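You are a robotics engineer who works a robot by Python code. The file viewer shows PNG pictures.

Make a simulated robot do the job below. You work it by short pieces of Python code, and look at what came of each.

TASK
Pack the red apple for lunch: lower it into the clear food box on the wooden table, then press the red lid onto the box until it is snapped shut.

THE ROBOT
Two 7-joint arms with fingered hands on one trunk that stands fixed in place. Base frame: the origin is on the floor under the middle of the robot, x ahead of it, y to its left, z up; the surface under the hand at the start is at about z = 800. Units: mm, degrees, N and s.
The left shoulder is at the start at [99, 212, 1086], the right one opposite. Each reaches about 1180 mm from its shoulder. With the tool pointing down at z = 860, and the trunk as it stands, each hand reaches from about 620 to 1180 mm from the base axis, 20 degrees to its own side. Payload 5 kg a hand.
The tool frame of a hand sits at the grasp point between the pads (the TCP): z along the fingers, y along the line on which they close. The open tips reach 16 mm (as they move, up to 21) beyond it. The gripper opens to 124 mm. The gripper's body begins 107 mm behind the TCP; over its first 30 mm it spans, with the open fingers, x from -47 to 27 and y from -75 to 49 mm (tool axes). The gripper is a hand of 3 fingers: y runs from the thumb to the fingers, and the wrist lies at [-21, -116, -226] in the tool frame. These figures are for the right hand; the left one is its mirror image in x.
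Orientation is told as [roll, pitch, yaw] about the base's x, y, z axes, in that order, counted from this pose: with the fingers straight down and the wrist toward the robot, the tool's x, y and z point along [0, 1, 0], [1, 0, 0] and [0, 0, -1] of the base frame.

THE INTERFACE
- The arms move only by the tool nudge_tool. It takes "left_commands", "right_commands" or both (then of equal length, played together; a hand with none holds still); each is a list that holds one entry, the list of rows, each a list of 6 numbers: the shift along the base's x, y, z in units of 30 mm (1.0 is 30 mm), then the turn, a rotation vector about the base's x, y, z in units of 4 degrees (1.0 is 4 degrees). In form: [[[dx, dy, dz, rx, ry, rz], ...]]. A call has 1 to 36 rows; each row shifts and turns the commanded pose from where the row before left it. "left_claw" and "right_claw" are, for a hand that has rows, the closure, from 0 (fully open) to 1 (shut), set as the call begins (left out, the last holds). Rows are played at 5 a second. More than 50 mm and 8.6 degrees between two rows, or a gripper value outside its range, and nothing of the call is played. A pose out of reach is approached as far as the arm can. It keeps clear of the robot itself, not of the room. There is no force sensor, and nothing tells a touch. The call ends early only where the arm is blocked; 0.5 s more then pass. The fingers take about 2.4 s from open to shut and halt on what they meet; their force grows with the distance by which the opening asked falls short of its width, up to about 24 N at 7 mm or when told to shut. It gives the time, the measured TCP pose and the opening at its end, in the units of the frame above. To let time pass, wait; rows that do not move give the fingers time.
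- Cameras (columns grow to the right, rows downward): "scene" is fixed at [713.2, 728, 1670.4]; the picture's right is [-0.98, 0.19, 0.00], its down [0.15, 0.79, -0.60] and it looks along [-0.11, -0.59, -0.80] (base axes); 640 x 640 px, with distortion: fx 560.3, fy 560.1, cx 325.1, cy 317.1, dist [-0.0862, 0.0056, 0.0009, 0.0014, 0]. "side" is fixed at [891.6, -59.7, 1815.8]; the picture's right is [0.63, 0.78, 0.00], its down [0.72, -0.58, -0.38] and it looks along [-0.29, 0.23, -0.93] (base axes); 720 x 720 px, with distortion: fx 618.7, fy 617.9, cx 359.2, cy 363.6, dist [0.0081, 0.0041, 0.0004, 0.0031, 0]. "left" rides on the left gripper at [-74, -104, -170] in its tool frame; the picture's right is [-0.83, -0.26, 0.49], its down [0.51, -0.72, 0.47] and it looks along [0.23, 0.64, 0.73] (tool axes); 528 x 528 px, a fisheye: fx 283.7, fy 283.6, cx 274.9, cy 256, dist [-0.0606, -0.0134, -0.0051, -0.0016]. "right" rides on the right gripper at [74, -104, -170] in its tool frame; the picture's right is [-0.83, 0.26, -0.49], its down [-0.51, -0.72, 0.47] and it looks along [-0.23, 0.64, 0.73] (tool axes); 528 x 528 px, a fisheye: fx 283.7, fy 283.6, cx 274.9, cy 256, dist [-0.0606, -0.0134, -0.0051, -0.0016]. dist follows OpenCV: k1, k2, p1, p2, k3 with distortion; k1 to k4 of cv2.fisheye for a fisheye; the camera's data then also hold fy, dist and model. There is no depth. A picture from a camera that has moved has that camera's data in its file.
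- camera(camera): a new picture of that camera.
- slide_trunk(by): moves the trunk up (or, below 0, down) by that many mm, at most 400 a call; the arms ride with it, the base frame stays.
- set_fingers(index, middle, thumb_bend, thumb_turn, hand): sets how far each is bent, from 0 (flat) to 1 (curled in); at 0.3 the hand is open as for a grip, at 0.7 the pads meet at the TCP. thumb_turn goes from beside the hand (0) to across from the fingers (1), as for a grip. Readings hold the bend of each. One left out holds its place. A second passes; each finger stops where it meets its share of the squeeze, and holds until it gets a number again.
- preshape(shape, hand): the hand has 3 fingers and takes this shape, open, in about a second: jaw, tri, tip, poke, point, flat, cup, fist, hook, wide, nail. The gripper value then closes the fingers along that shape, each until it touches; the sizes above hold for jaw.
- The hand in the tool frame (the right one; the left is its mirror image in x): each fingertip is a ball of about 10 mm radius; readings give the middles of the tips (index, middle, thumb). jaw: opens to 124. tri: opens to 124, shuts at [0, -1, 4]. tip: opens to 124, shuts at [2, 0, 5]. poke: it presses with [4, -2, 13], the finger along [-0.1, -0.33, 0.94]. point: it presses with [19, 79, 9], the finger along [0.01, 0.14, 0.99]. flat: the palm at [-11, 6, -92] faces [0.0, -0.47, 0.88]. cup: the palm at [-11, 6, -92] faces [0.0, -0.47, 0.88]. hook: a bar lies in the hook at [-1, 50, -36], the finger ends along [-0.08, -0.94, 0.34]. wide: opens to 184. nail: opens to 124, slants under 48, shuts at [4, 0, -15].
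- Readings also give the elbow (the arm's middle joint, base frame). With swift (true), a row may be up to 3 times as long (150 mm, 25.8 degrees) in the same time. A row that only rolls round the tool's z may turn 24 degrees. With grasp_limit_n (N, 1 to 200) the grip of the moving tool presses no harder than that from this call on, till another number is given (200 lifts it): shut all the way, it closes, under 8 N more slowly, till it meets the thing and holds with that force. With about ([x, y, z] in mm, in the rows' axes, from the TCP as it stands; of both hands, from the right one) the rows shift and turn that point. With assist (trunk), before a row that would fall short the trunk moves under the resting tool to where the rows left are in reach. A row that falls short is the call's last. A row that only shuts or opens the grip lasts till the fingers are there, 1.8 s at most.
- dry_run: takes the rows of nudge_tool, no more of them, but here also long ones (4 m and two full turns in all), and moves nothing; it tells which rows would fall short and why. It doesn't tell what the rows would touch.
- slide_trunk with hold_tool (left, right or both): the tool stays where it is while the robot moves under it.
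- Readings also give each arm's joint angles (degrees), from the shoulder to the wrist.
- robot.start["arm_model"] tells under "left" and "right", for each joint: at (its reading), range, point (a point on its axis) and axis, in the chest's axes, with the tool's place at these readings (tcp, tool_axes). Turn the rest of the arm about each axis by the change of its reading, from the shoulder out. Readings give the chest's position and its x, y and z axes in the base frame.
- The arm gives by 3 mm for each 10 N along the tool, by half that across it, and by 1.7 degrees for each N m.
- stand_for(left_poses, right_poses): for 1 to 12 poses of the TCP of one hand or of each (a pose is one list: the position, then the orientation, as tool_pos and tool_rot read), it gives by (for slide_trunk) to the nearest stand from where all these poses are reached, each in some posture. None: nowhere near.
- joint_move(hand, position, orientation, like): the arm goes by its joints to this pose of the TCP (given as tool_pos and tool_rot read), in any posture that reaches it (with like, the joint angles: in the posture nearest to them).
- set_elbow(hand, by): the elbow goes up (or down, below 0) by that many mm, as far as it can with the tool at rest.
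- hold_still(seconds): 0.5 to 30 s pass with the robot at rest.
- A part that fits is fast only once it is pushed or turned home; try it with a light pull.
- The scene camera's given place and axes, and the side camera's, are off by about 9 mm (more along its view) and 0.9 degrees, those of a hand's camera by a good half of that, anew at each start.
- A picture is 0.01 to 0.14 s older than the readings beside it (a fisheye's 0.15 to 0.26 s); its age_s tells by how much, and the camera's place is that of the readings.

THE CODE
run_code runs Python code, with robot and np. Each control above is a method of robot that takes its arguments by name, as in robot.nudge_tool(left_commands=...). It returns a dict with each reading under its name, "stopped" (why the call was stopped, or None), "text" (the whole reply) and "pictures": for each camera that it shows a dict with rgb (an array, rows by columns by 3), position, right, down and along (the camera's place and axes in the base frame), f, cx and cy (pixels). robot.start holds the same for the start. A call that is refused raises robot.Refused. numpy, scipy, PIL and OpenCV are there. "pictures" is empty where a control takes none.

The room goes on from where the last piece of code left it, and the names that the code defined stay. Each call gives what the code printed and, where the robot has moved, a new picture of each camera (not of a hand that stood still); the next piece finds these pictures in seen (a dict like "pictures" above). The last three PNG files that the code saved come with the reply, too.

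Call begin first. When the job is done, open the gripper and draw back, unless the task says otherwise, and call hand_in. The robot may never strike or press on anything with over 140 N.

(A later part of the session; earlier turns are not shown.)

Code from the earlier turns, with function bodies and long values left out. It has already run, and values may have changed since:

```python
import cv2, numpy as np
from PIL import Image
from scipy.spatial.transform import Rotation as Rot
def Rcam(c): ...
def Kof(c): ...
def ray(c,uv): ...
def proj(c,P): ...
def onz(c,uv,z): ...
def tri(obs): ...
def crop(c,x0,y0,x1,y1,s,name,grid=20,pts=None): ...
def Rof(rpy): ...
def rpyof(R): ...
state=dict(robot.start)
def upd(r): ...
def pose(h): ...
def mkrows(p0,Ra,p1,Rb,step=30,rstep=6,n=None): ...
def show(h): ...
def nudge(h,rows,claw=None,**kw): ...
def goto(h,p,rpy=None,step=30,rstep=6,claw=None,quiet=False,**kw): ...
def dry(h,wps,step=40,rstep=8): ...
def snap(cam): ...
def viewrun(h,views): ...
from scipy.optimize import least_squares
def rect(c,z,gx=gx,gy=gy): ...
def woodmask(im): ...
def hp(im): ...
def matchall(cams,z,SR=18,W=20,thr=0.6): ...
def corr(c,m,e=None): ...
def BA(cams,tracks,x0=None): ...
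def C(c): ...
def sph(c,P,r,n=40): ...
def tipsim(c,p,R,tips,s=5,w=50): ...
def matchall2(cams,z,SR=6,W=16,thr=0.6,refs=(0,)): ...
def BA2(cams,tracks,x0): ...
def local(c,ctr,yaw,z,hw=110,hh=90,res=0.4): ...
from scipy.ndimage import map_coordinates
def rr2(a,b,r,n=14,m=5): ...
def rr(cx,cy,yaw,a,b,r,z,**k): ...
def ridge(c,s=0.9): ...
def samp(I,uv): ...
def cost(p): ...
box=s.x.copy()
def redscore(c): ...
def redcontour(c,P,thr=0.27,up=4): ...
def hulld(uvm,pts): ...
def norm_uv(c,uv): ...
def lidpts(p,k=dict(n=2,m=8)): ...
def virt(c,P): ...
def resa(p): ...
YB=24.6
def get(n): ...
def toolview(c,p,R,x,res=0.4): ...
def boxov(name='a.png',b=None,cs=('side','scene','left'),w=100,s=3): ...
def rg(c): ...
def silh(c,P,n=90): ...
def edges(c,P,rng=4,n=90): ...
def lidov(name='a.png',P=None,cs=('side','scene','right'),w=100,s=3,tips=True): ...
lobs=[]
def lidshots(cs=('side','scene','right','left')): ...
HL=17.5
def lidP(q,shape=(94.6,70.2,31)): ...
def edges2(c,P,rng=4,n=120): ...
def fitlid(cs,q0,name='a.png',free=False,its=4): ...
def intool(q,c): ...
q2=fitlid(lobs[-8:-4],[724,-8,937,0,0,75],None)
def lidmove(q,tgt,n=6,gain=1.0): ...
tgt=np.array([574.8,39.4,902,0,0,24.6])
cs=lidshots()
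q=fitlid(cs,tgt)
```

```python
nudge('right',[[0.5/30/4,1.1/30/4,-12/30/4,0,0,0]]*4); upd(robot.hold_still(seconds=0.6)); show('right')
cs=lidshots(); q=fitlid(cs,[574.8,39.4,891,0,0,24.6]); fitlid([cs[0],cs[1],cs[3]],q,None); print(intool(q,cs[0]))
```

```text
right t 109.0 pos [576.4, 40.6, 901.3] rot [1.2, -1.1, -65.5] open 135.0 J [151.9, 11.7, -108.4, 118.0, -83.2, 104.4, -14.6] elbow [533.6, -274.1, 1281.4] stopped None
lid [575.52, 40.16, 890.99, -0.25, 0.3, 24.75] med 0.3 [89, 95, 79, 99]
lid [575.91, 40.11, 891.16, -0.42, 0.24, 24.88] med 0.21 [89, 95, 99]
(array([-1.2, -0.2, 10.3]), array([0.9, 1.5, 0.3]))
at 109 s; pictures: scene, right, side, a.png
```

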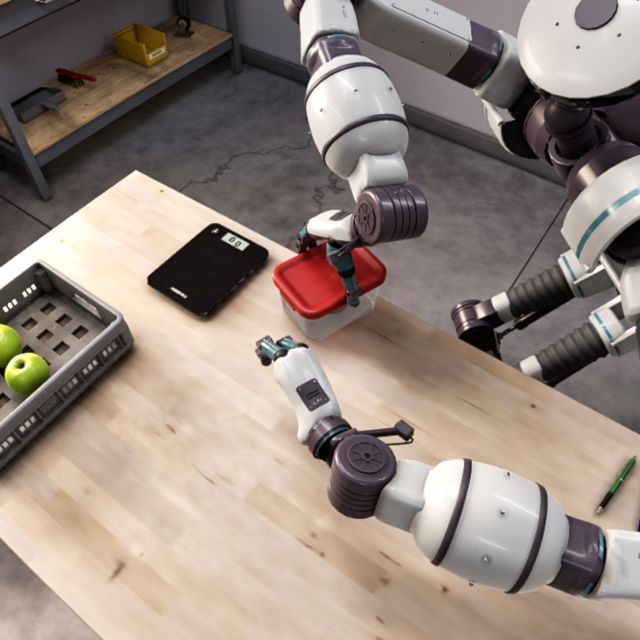

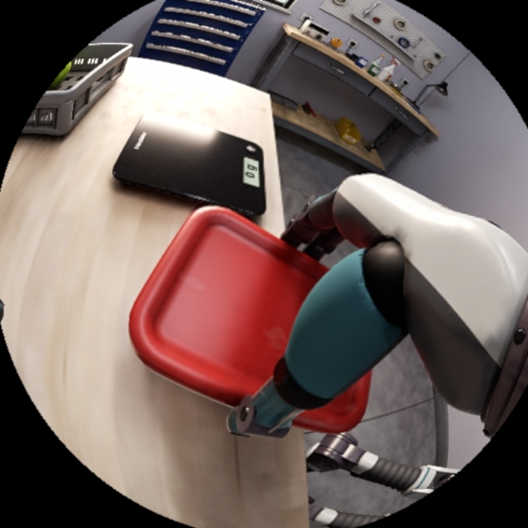

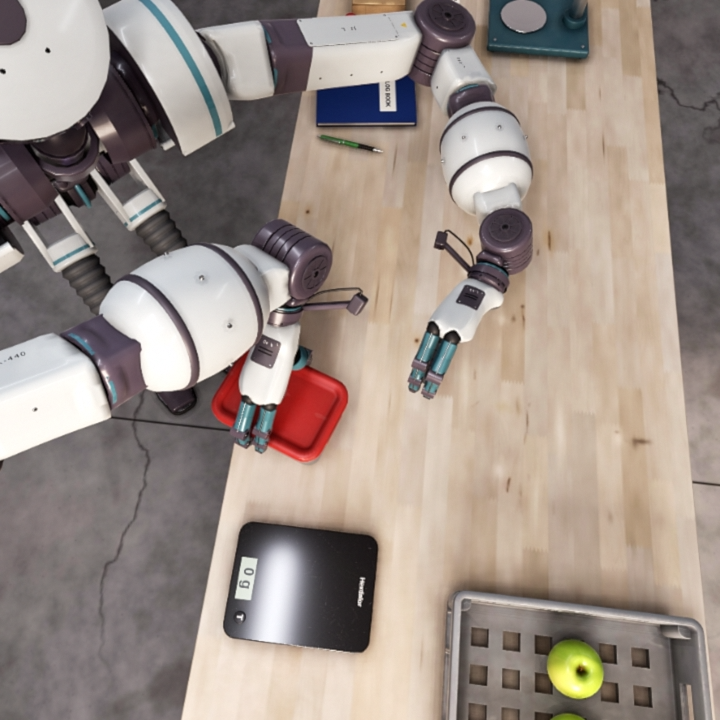

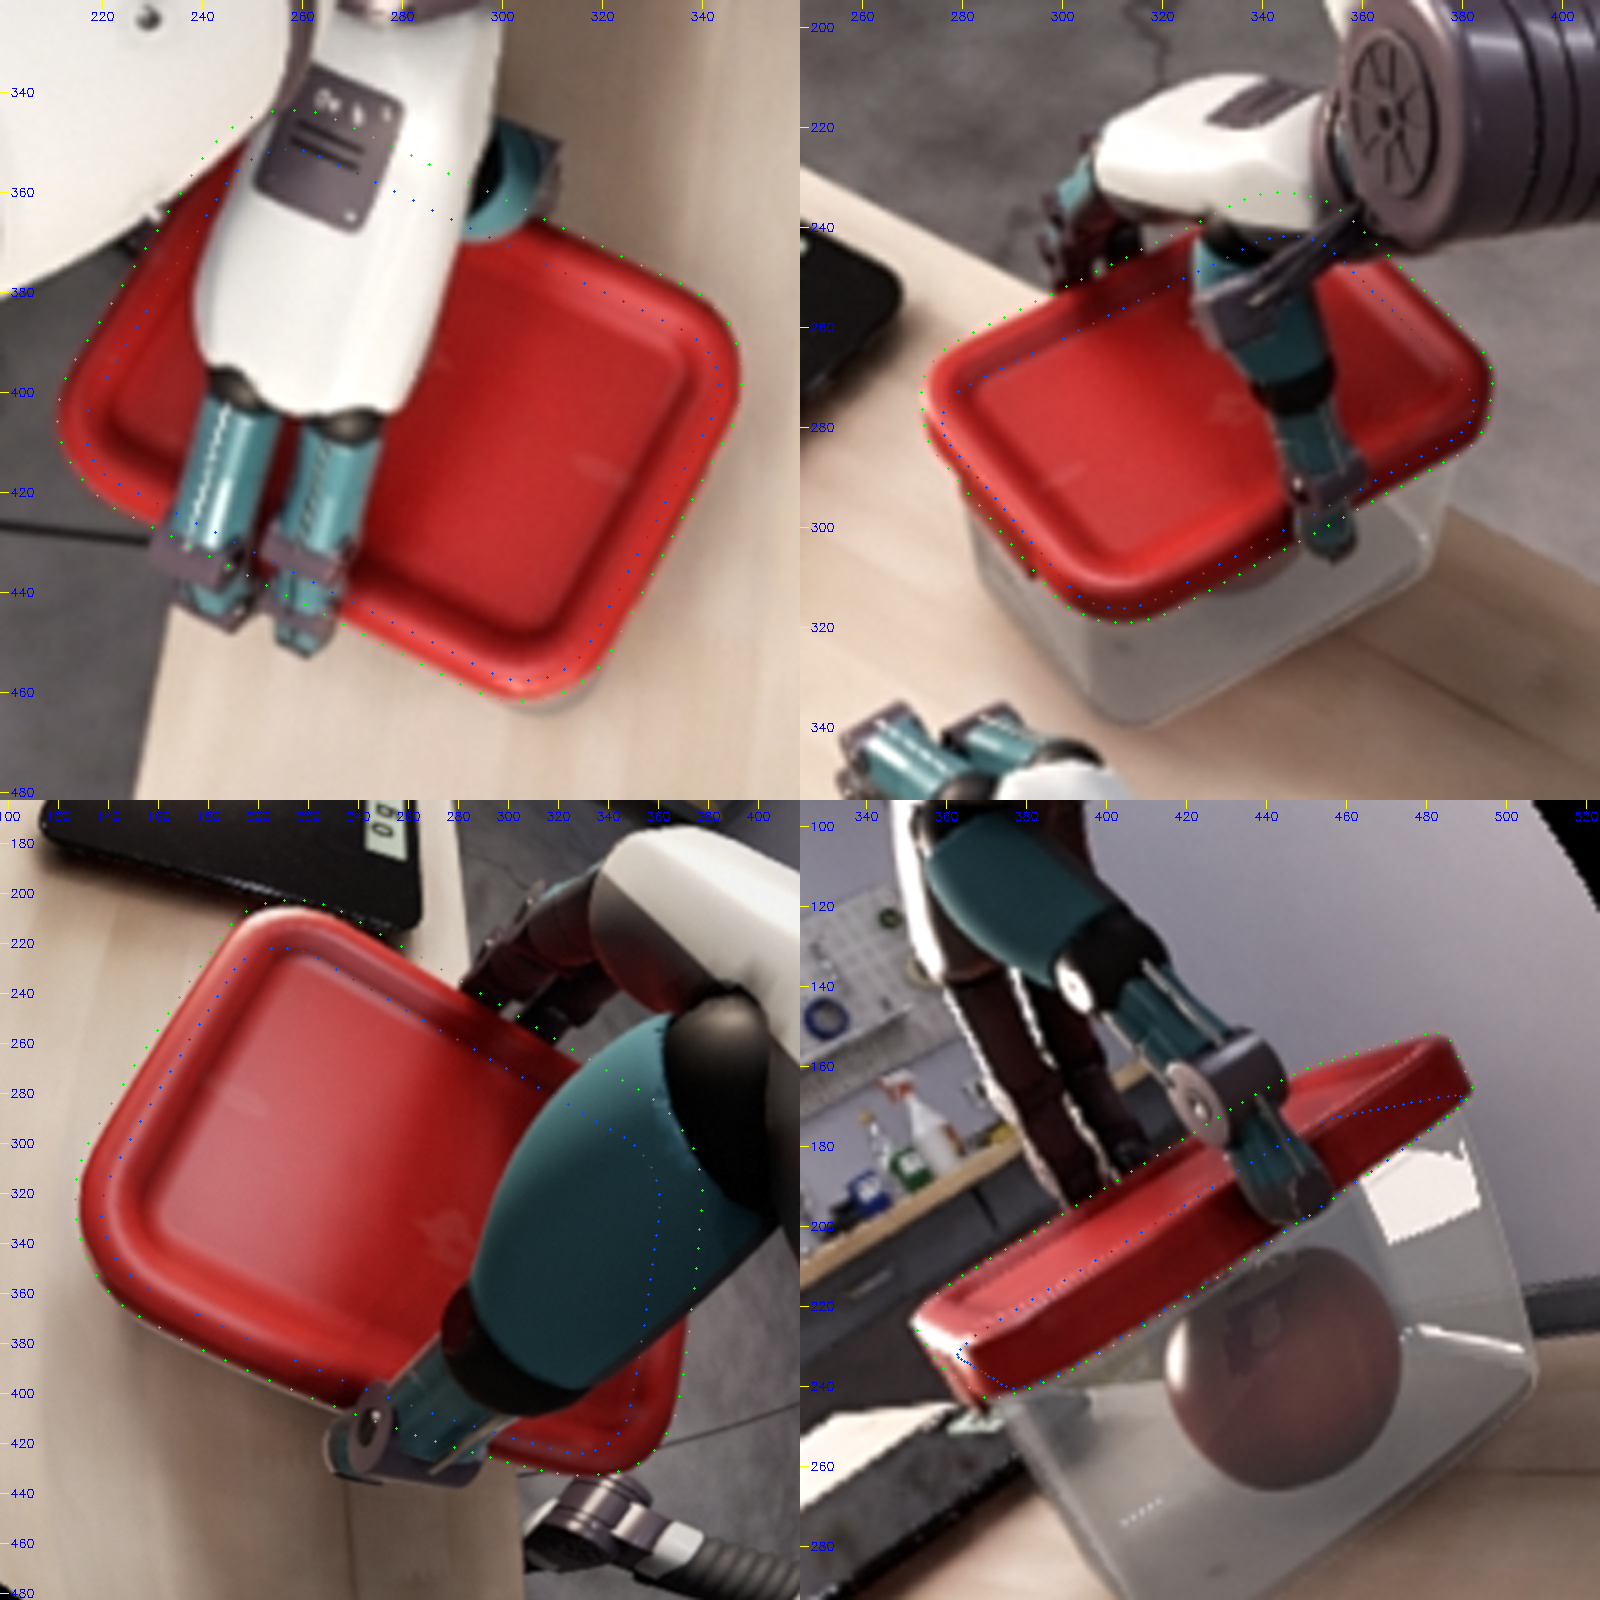

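```python
cum=0
for i in range(4):
    d=[-0.8/30,-0.7/30] if i==0 else [0,0]
    nudge('right',[[*d,-2.5/30,0,0,0]]); upd(robot.hold_still(seconds=0.5)); cum+=2.5
    print(cum,state['right_tool_pos'],state['right_tool_rot'],state['right_opening'])
    cs=lidshots(); qn=fitlid([cs[0],cs[1],cs[3]],q-[0,0,2,0,0,0],None,its=3)
    stop=(q[2]-qn[2])<1.0 and i>0; q=qn
    if stop: break
fitlid(cs,q);
```

```text
2.5 [576.3, 40.0, 900.8] [1.2, -1.1, -65.5] 135.0
lid [575.2, 39.88, 888.91, -0.35, -0.72, 24.94] med 0.21 [87, 97, 101]
5.0 [575.2, 39.7, 897.8] [1.2, -1.1, -65.5] 135.0
lid [575.28, 39.92, 886.81, -0.37, -0.89, 24.97] med 0.22 [87, 96, 100]
7.5 [576.2, 39.5, 896.2] [1.2, -1.1, -65.6] 135.0
lid [575.25, 39.97, 884.27, -0.37, -0.24, 24.89] med 0.2 [86, 96, 99]
10.0 [575.7, 40.4, 894.3] [1.2, -1.1, -65.5] 135.1
lid [575.2, 40.0, 882.9, -0.3, -0.07, 24.91] med 0.21 [86, 95, 99]
lid [574.99, 39.92, 882.81, -0.18, 0.03, 24.75] med 0.28 [86, 95, 59, 100]
at 113 s; pictures: scene, right, side, a.png
```

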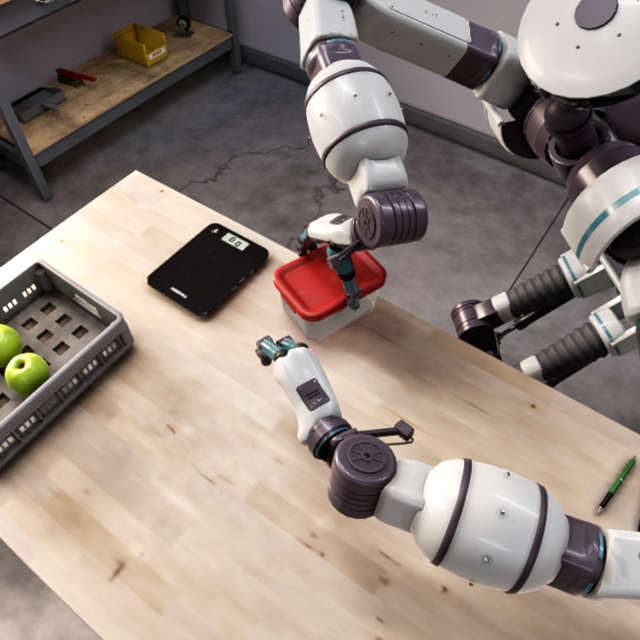

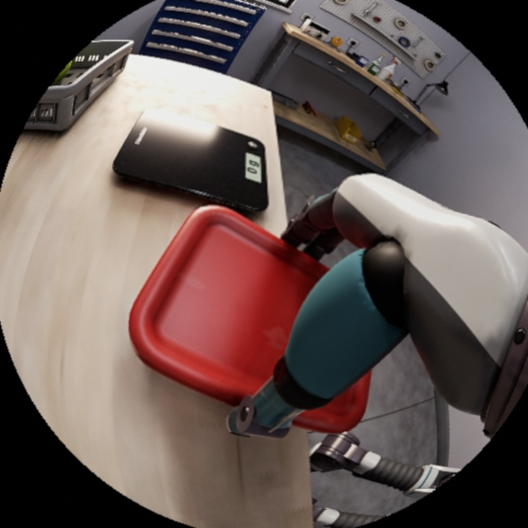

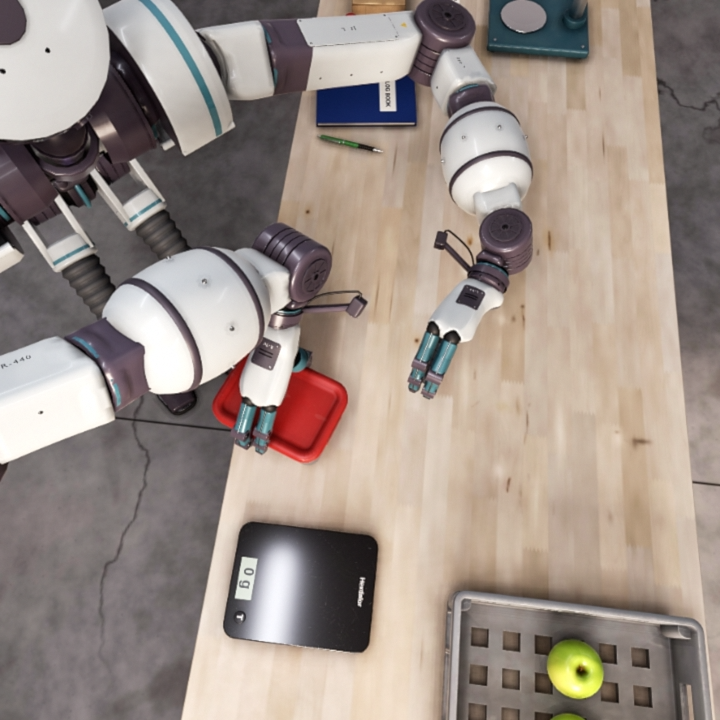

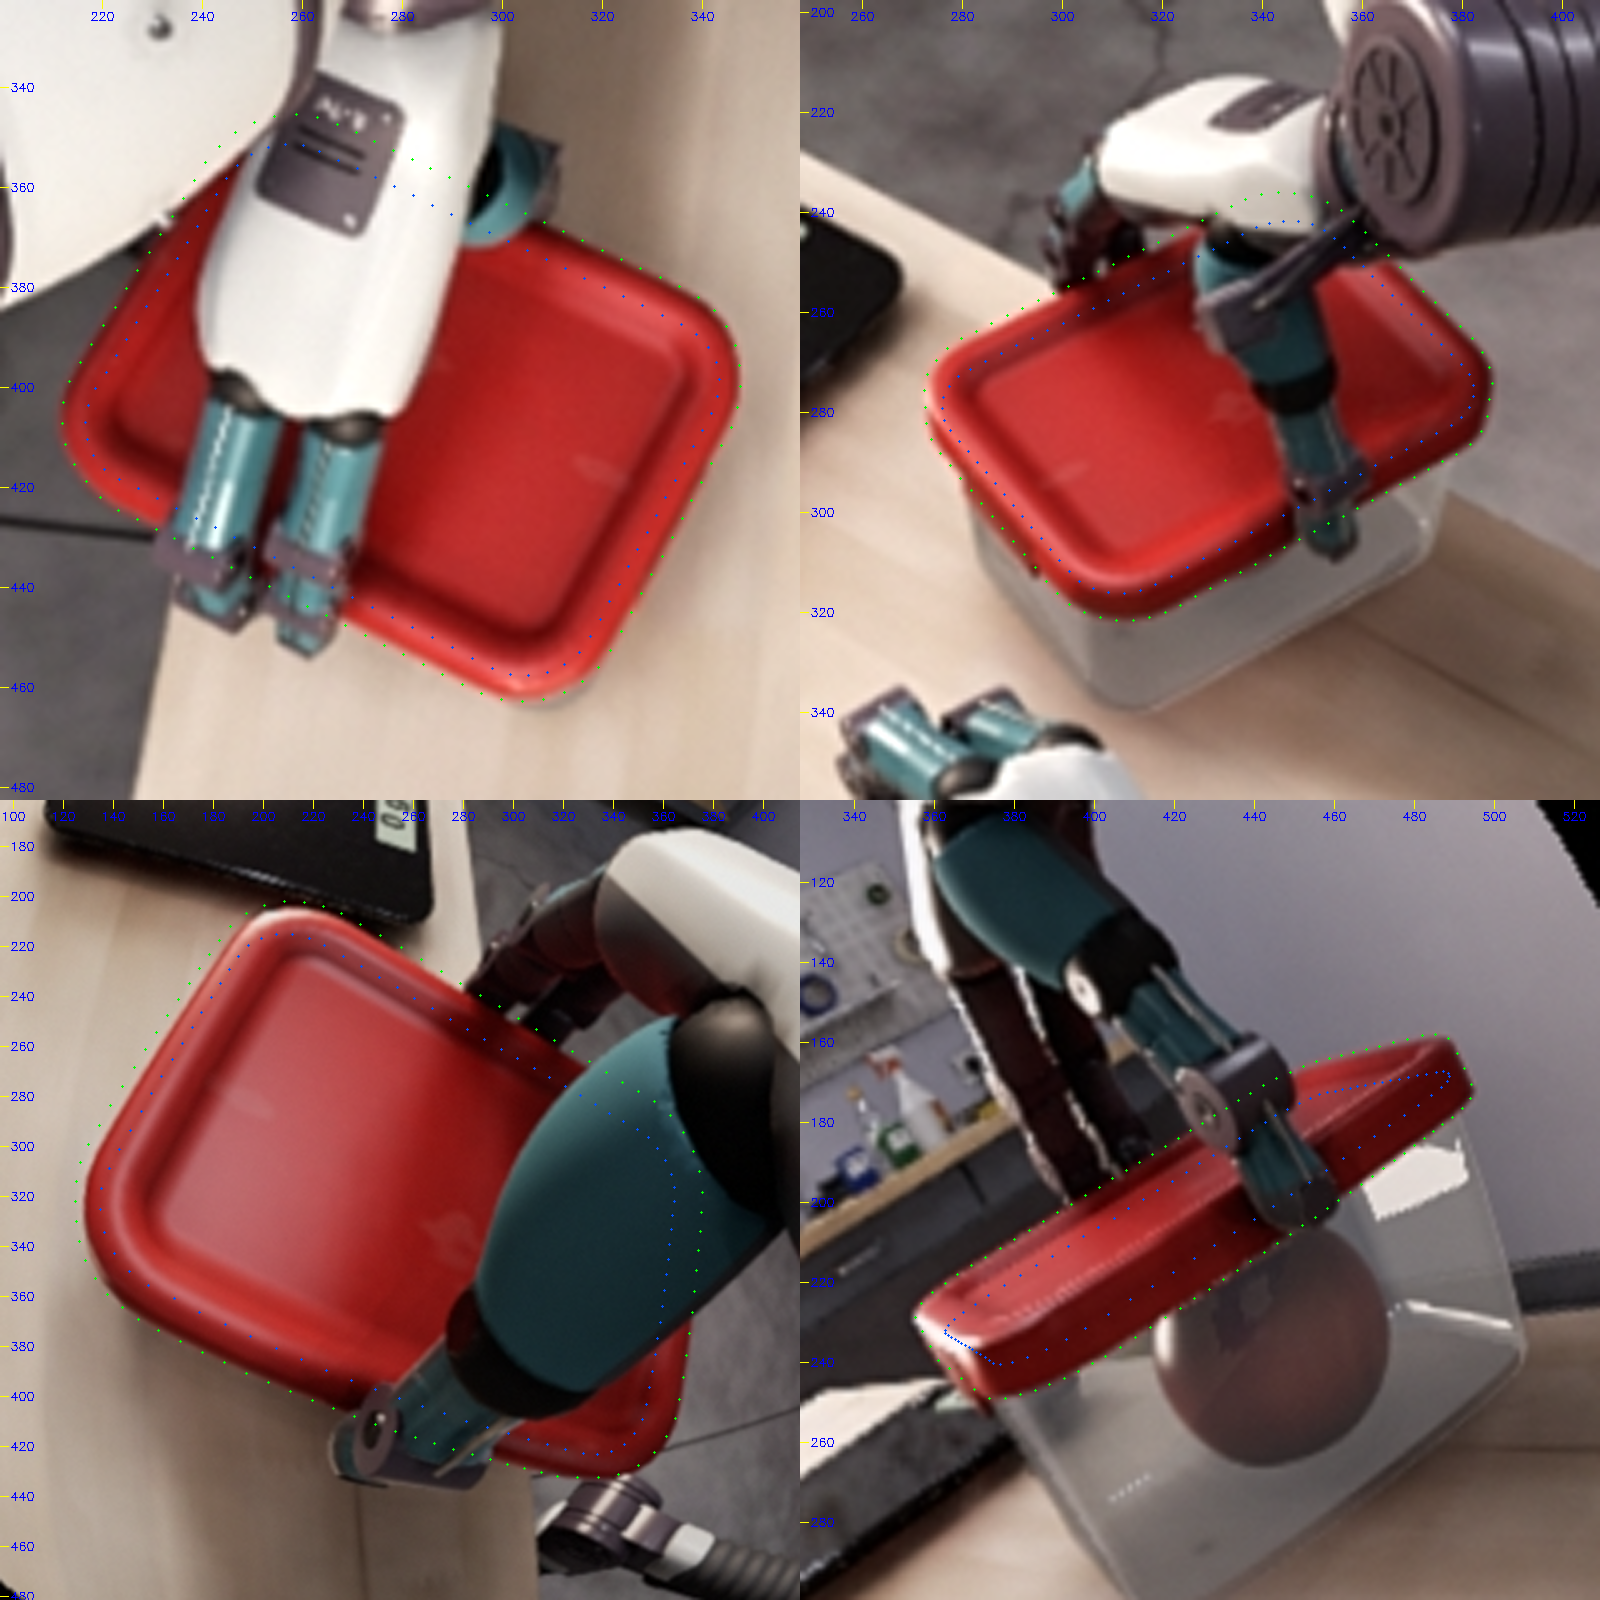

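```python
for i in range(1):
    nudge('right',[[0,0,-2.5/30,0,0,0]]); upd(robot.hold_still(seconds=0.5)); cum+=2.5
    print(cum,state['right_tool_pos'],state['right_tool_rot'],state['right_opening'],state['right_fingertips'])
    cs=lidshots(); q=fitlid([cs[0],cs[1],cs[3]],q,None,its=3)
```

```text
12.5 [575.8, 40.4, 893.8] [1.1, -1.1, -65.4] 135.1 [[9.0, 77.0, -0.5], [-16.9, 76.5, 2.7], [0.7, -78.0, -0.9]]
lid [575.16, 39.97, 882.84, -0.3, -0.07, 24.91] med 0.2 [85, 95, 99]
at 114 s; pictures: scene, side
```

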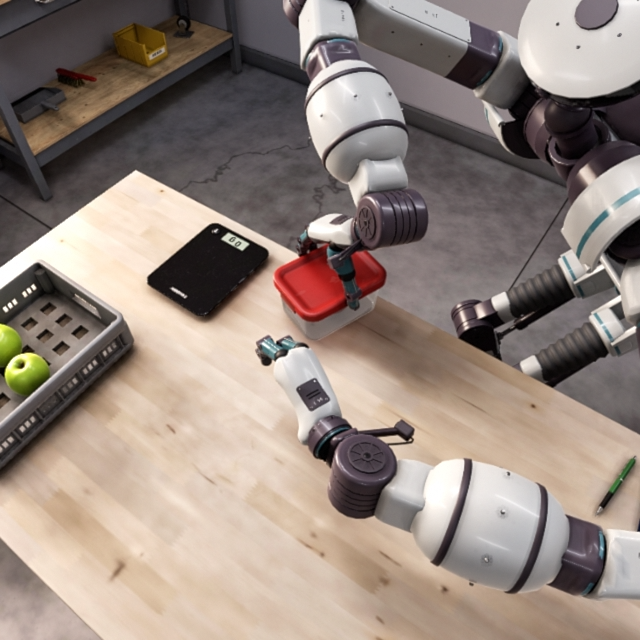

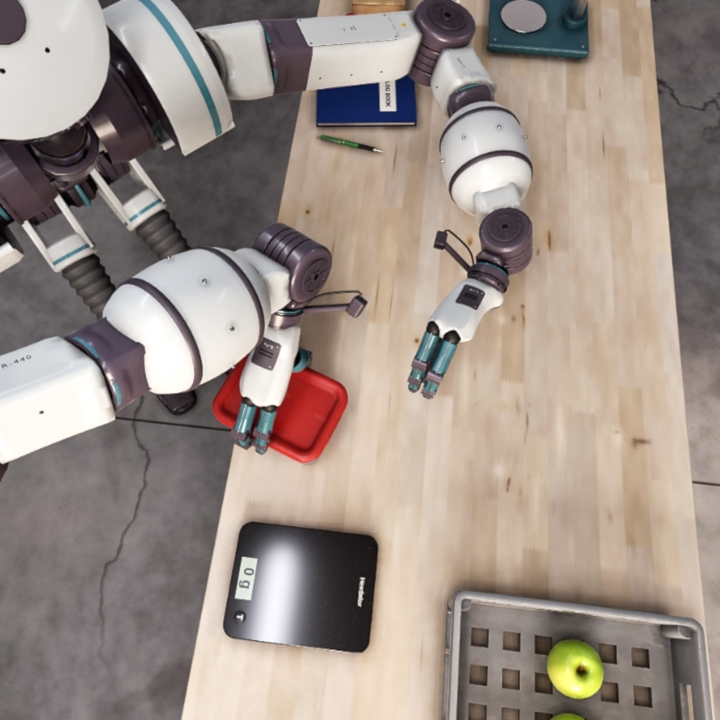

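```python
nudge('right',[[0,0,1.6/30,0,0,0]]*2)
nudge('right',[[0]*6]*4,claw=0.12); show('right')
nudge('right',[[0,0,10/30,0,0,0]]*6); show('right')
cs=lidshots(); qrest=fitlid([cs[0],cs[1],cs[3]],q,None,its=3); rest_cs=cs
goto('right',(575,39,955),(0,0,YB-90))
upd(robot.preshape(shape='fist',hand='right')); upd(robot.hold_still(seconds=1.5)); print(state['right_fingertips'],state['right_bend'])
p,R=pose('right'); cs=lidshots()
Image.fromarray(np.hstack([crop(cs[3],300,60,528,320,4,None),crop(cs[1],270,190,400,320,8,None)])).save('a.png')
```

```text
right t 116.9 pos [575.6, 39.3, 893.9] rot [1.2, -1.1, -65.7] open 161.5 J [151.1, 11.6, -108.9, 118.3, -83.9, 104.1, -13.9] elbow [535.6, -273.3, 1273.2] stopped None
right t 118.5 pos [574.6, 39.2, 953.8] rot [1.2, -1.1, -65.7] open 161.5 J [155.3, 13.0, -105.2, 117.3, -79.6, 106.9, -17.2] elbow [519.3, -283.7, 1307.4] stopped None
lid [574.93, 39.56, 883.12, -0.36, -0.03, 24.59] med 0.2 [84, 108, 116]
right t 119.1 pos [574.2, 39.9, 955.0] rot [0.2, 0.3, -65.5] open 161.5 J [155.0, 13.5, -104.7, 116.9, -78.9, 106.7, -18.3] elbow [515.9, -293.0, 1305.6] stopped None
[[7.9, -5.6, -70.2], [-14.0, -8.9, -68.2], [26.9, 19.7, -23.6]] [1.0, 1.0, 0.85, 0.83]
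at 122 s; pictures: scene, right, side, a.png
```

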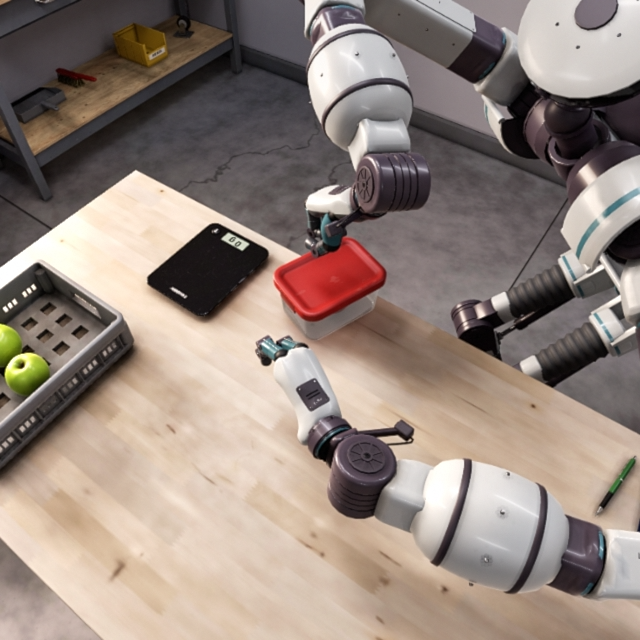

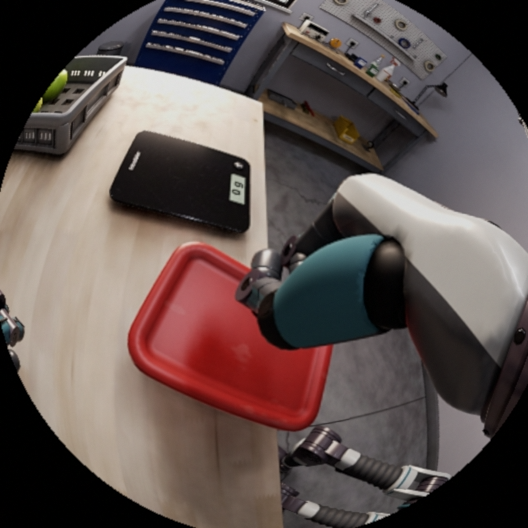

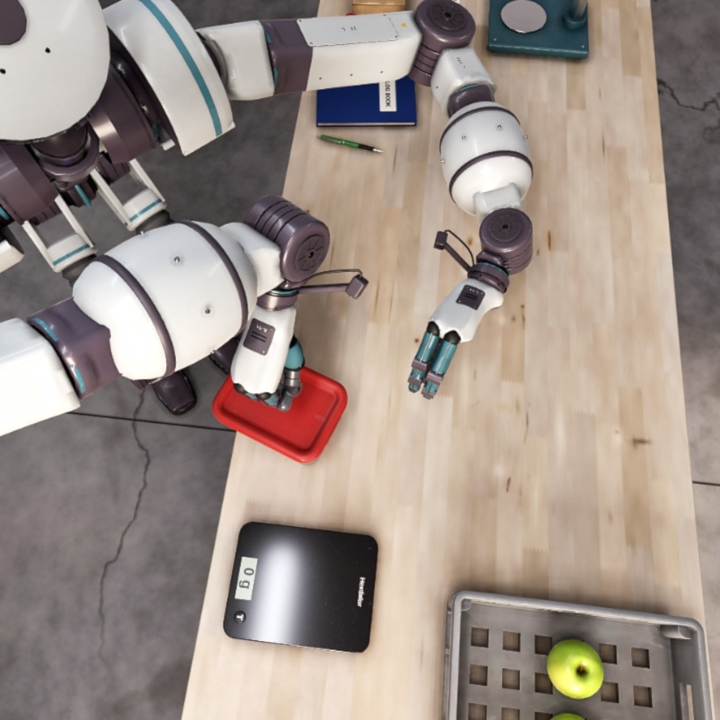

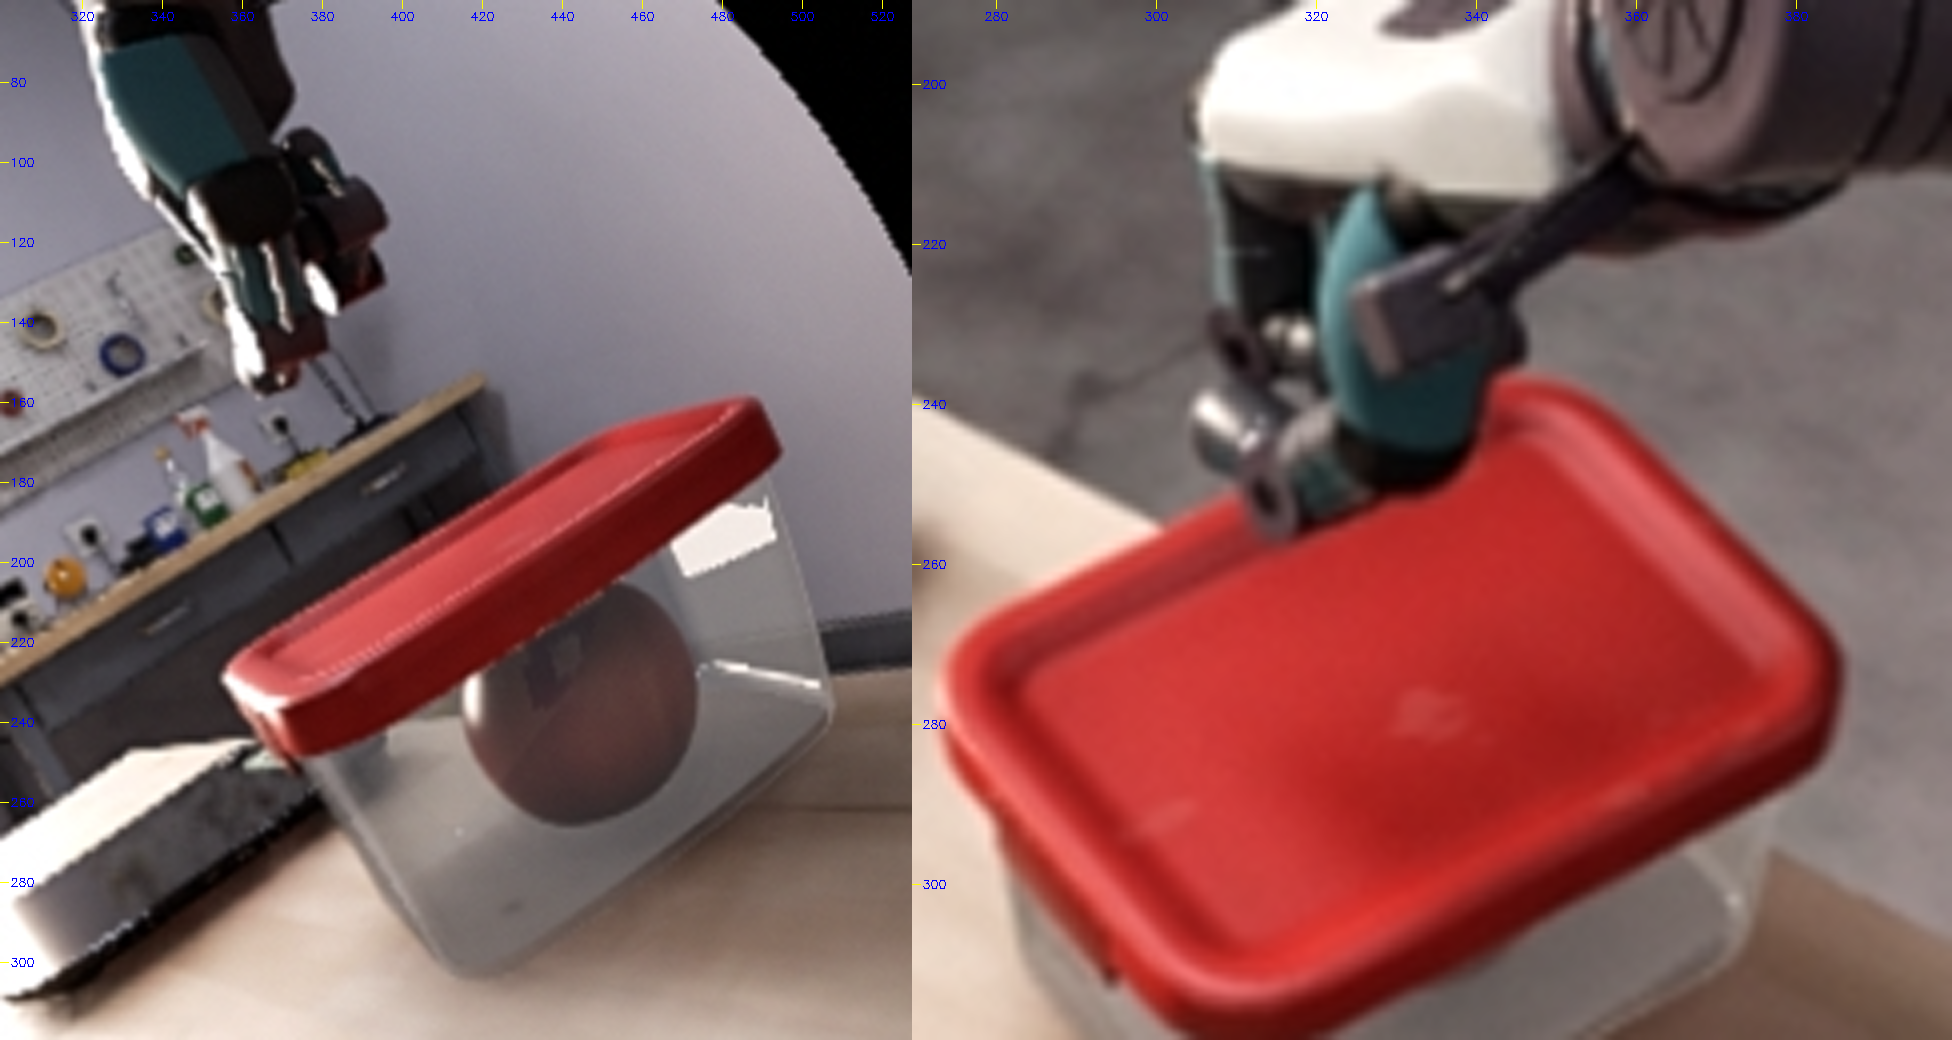

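```python
upd(robot.preshape(shape='jaw',hand='right'))
nudge('right',[[0]*6]*4,claw=1.0,grasp_limit_n=200); upd(robot.hold_still(seconds=1.0)); print(state['right_fingertips'],state['right_opening'])
RP=Rof((0,0,YB-90)); tc=np.mean(state['right_fingertips'],0); pp=np.array([574.9,39.5,0])-RP@np.array([tc[0],tc[1]*0.5,0])
goto('right',pp+[0,0,917],RP,step=10); upd(robot.hold_still(seconds=0.6)); show('right')
cs=lidshots(); q=fitlid([cs[0],cs[1],cs[3]],qrest,None,its=3)
Image.fromarray(np.hstack([crop(cs[3],300,60,528,320,4,None),crop(cs[1],270,190,400,320,8,None)])).save('a.png')
```

```text
[[7.8, 64.9, 5.2], [-14.9, 5.1, 4.9], [0.0, -7.7, 4.0]] 27.4
right t 131.5 pos [574.8, 51.1, 917.4] rot [-0.2, -0.2, -65.1] open 14.3 J [152.3, 11.1, -107.0, 116.5, -81.2, 104.9, -16.5] elbow [532.4, -267.3, 1286.1] stopped None
right t 132.1 pos [574.6, 51.1, 917.8] rot [-0.1, -0.2, -65.0] open 9.8 J [152.4, 11.1, -107.0, 116.6, -81.2, 104.9, -16.5] elbow [529.0, -272.3, 1289.0] stopped None
lid [574.88, 39.42, 883.04, -0.38, -0.04, 24.75] med 0.18 [101, 99, 110]
at 132 s; pictures: scene, right, side, a.png
```

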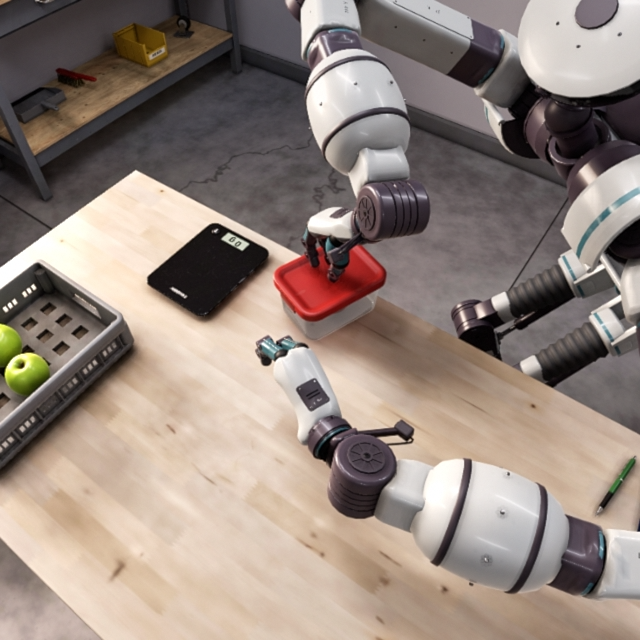

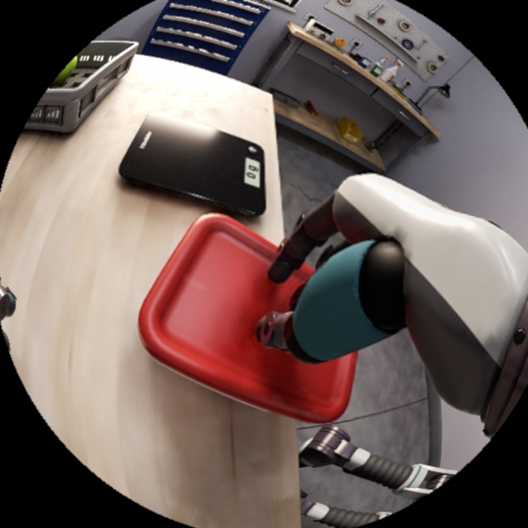

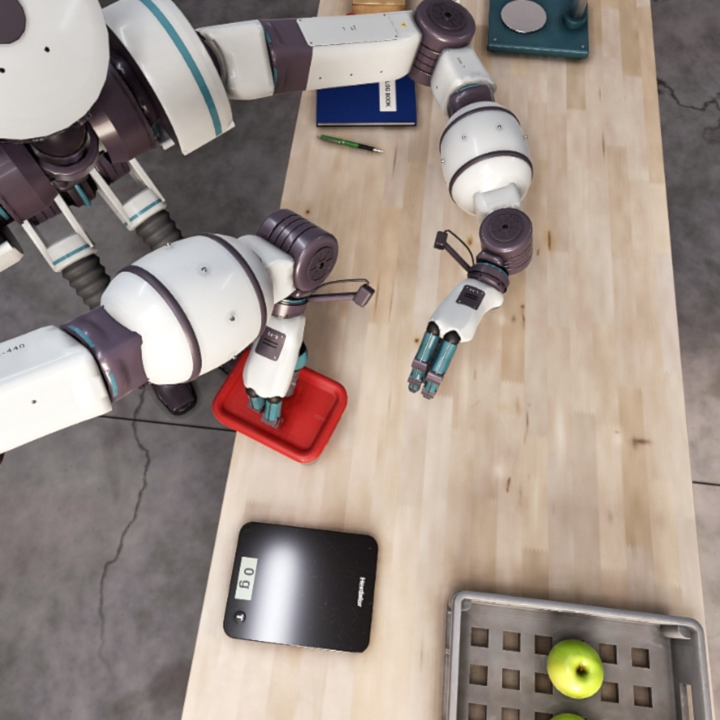

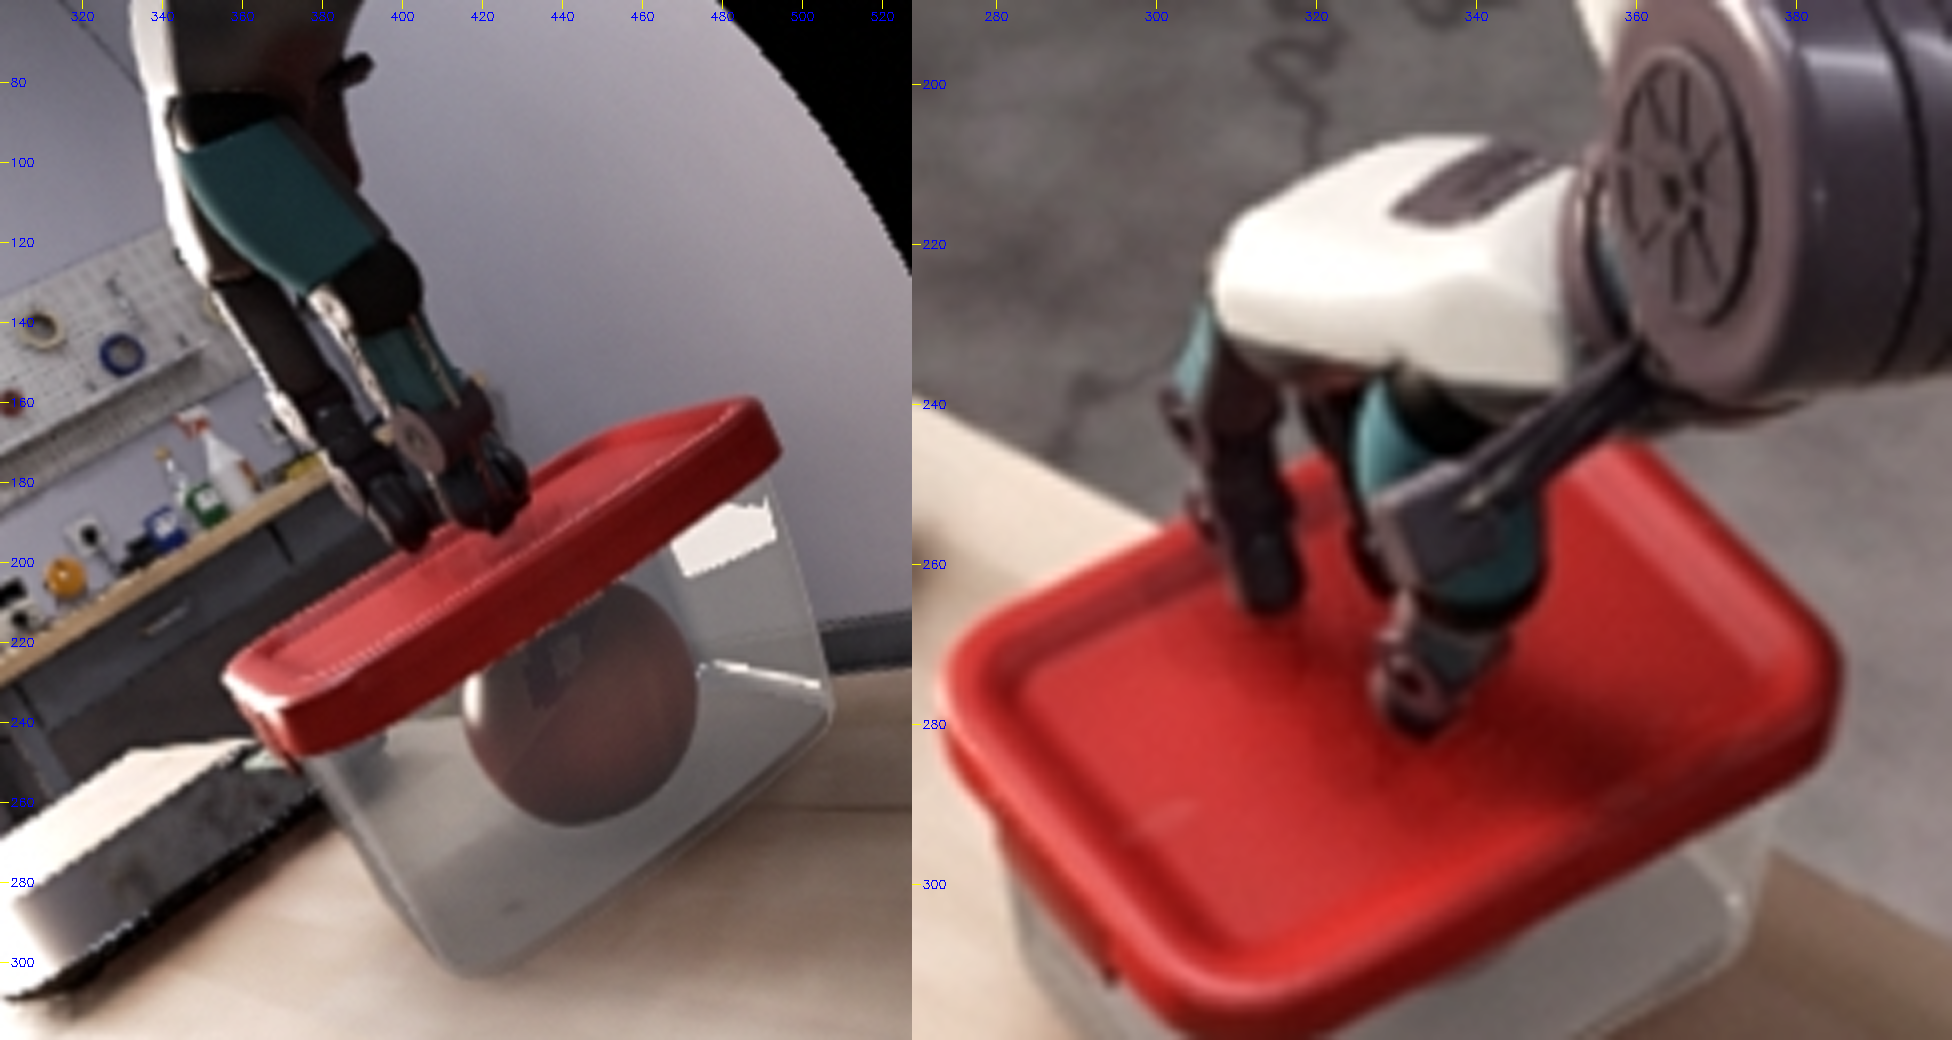

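```python
nudge('right',[[0,0,8/30,0,0,0]]*2)
for i in range(3):
    upd(robot.hold_still(seconds=1.5)); print(state['right_fingertips'],state['right_opening'],state['right_bend'])
```

```text
[[8.0, 9.0, 4.0], [-14.0, 3.0, 5.0], [-0.5, -3.1, 2.2]] 0.1 [0.7, 0.71, 0.7, 1.0]
[[8.8, 7.6, 5.6], [-14.0, 3.0, 5.0], [-0.2, -3.1, 2.1]] 0.1 [0.7, 0.71, 0.7, 1.0]
[[8.8, 7.6, 5.6], [-14.0, 3.0, 5.0], [-0.2, -3.1, 2.1]] 0.1 [0.7, 0.71, 0.7, 1.0]
at 138 s; pictures: scene, right, side
```

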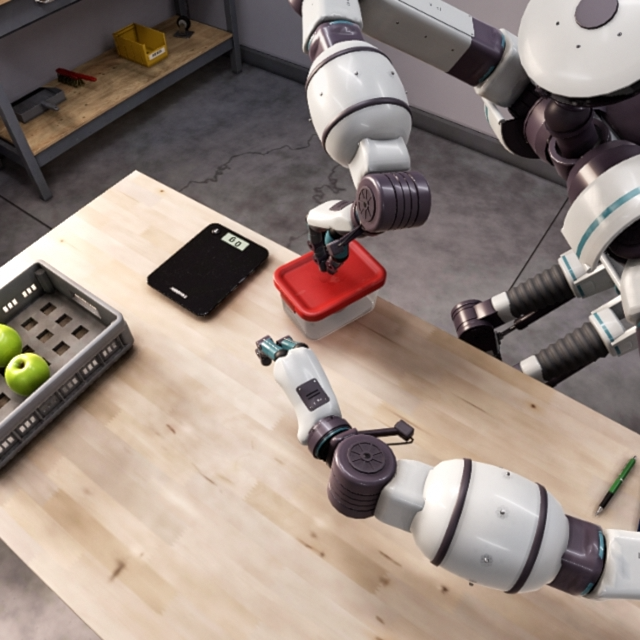

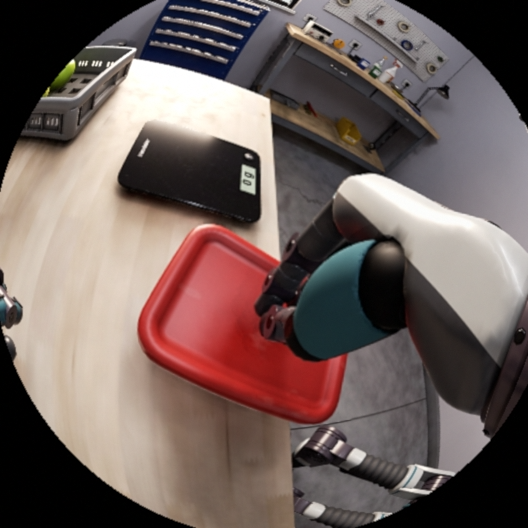

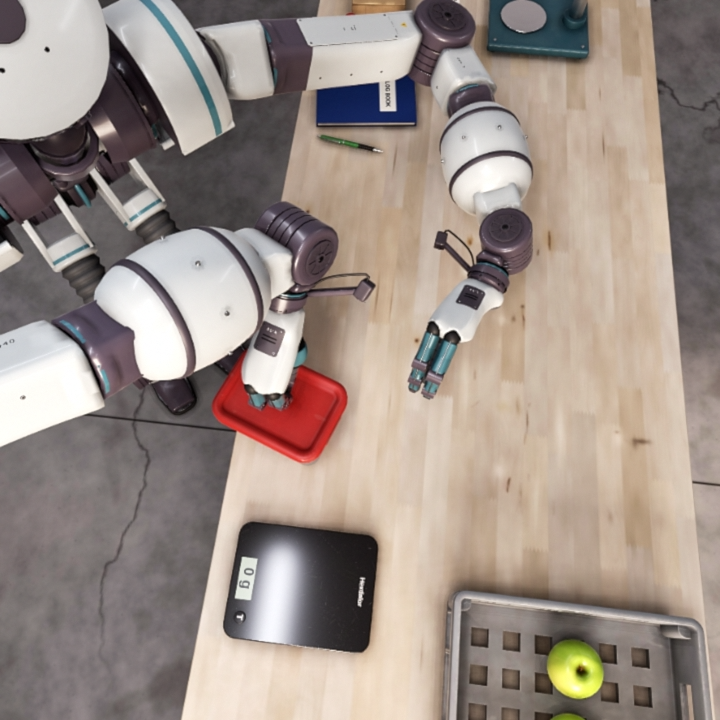

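```python
tc=np.mean(state['right_fingertips'],0); pp=np.array([574.9,39.5,0])-RP@np.array([tc[0],tc[1],0])
goto('right',pp+[0,0,917],RP,step=8); upd(robot.hold_still(seconds=0.6)); show('right')
zc=state['right_tool_pos'][2]
def pstep(d):
    global zc,q,cs
    r=nudge('right',[[0,0,-d/30,0,0,0]]); st=r['stopped']; upd(robot.hold_still(seconds=0.5)); zc-=d
    print('cmd',round(zc,1),'give',round(state['right_tool_pos'][2]-zc,1),state['right_tool_pos'],state['right_tool_rot'],state['right_fingertips'],st)
    cs=lidshots(('side','scene','left')); q=fitlid(cs,q,None,its=3)
    return st
for i in range(6):
    if pstep(3): break
Image.fromarray(np.hstack([crop(cs[2],300,60,528,320,4,None),crop(cs[1],270,190,400,320,8,None)])).save('a.png')
```

```text
right t 141.0 pos [574.6, 42.1, 915.7] rot [-0.1, -0.2, -65.5] open 0.1 J [152.2, 12.1, -107.0, 117.1, -81.4, 105.2, -16.2] elbow [529.1, -277.8, 1286.0] stopped None
right t 141.6 pos [574.5, 42.4, 916.0] rot [-0.1, -0.2, -65.4] open 0.1 J [152.2, 12.0, -107.0, 117.1, -81.4, 105.2, -16.2] elbow [529.1, -277.8, 1286.0] stopped None
cmd 913.0 give 0.0 [573.9, 44.1, 913.0] [-0.1, -0.2, -65.4] [[8.8, 7.6, 5.6], [-14.0, 3.0, 5.0], [-0.2, -3.1, 2.1]] None
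lid [574.92, 39.43, 882.98, -0.37, -0.05, 24.76] med 0.18 [100, 99, 107]
cmd 910.0 give 0.6 [574.4, 44.1, 910.6] [-0.1, -0.2, -65.4] [[8.8, 7.6, 5.6], [-14.0, 3.0, 5.0], [-0.2, -3.1, 2.1]] None
lid [574.92, 39.45, 883.01, -0.39, -0.03, 24.76] med 0.19 [100, 99, 107]
cmd 907.0 give 3.2 [574.7, 44.0, 910.2] [0.1, -0.4, -65.6] [[8.1, 7.2, 4.5], [-15.6, 3.1, 2.8], [-1.4, -3.0, 1.5]] None
lid [574.8, 39.42, 882.89, -0.35, -0.05, 24.75] med 0.19 [100, 98, 107]
cmd 904.0 give 6.2 [575.7, 44.7, 910.2] [0.4, -0.4, -65.5] [[8.1, 7.2, 4.5], [-15.6, 3.1, 2.8], [-1.4, -3.0, 1.5]] None
lid [574.4, 39.22, 881.27, -0.28, -0.01, 24.81] med 0.23 [100, 99, 106]
cmd 901.0 give 9.1 [575.7, 44.6, 910.1] [0.6, -0.2, -65.6] [[8.1, 7.2, 4.5], [-15.6, 3.1, 2.8], [-1.4, -3.0, 1.5]] None
lid [574.42, 39.24, 881.32, -0.31, 0.01, 24.79] med 0.24 [100, 99, 107]
cmd 898.0 give 12.1 [575.7, 44.8, 910.1] [0.7, -0.3, -65.5] [[8.1, 7.2, 4.5], [-15.6, 3.1, 2.8], [-1.4, -3.0, 1.5]] None
lid [574.77, 39.32, 881.76, -0.2, 0.07, 24.86] med 0.23 [100, 99, 107]
at 149 s; pictures: scene, right, side, a.png
```

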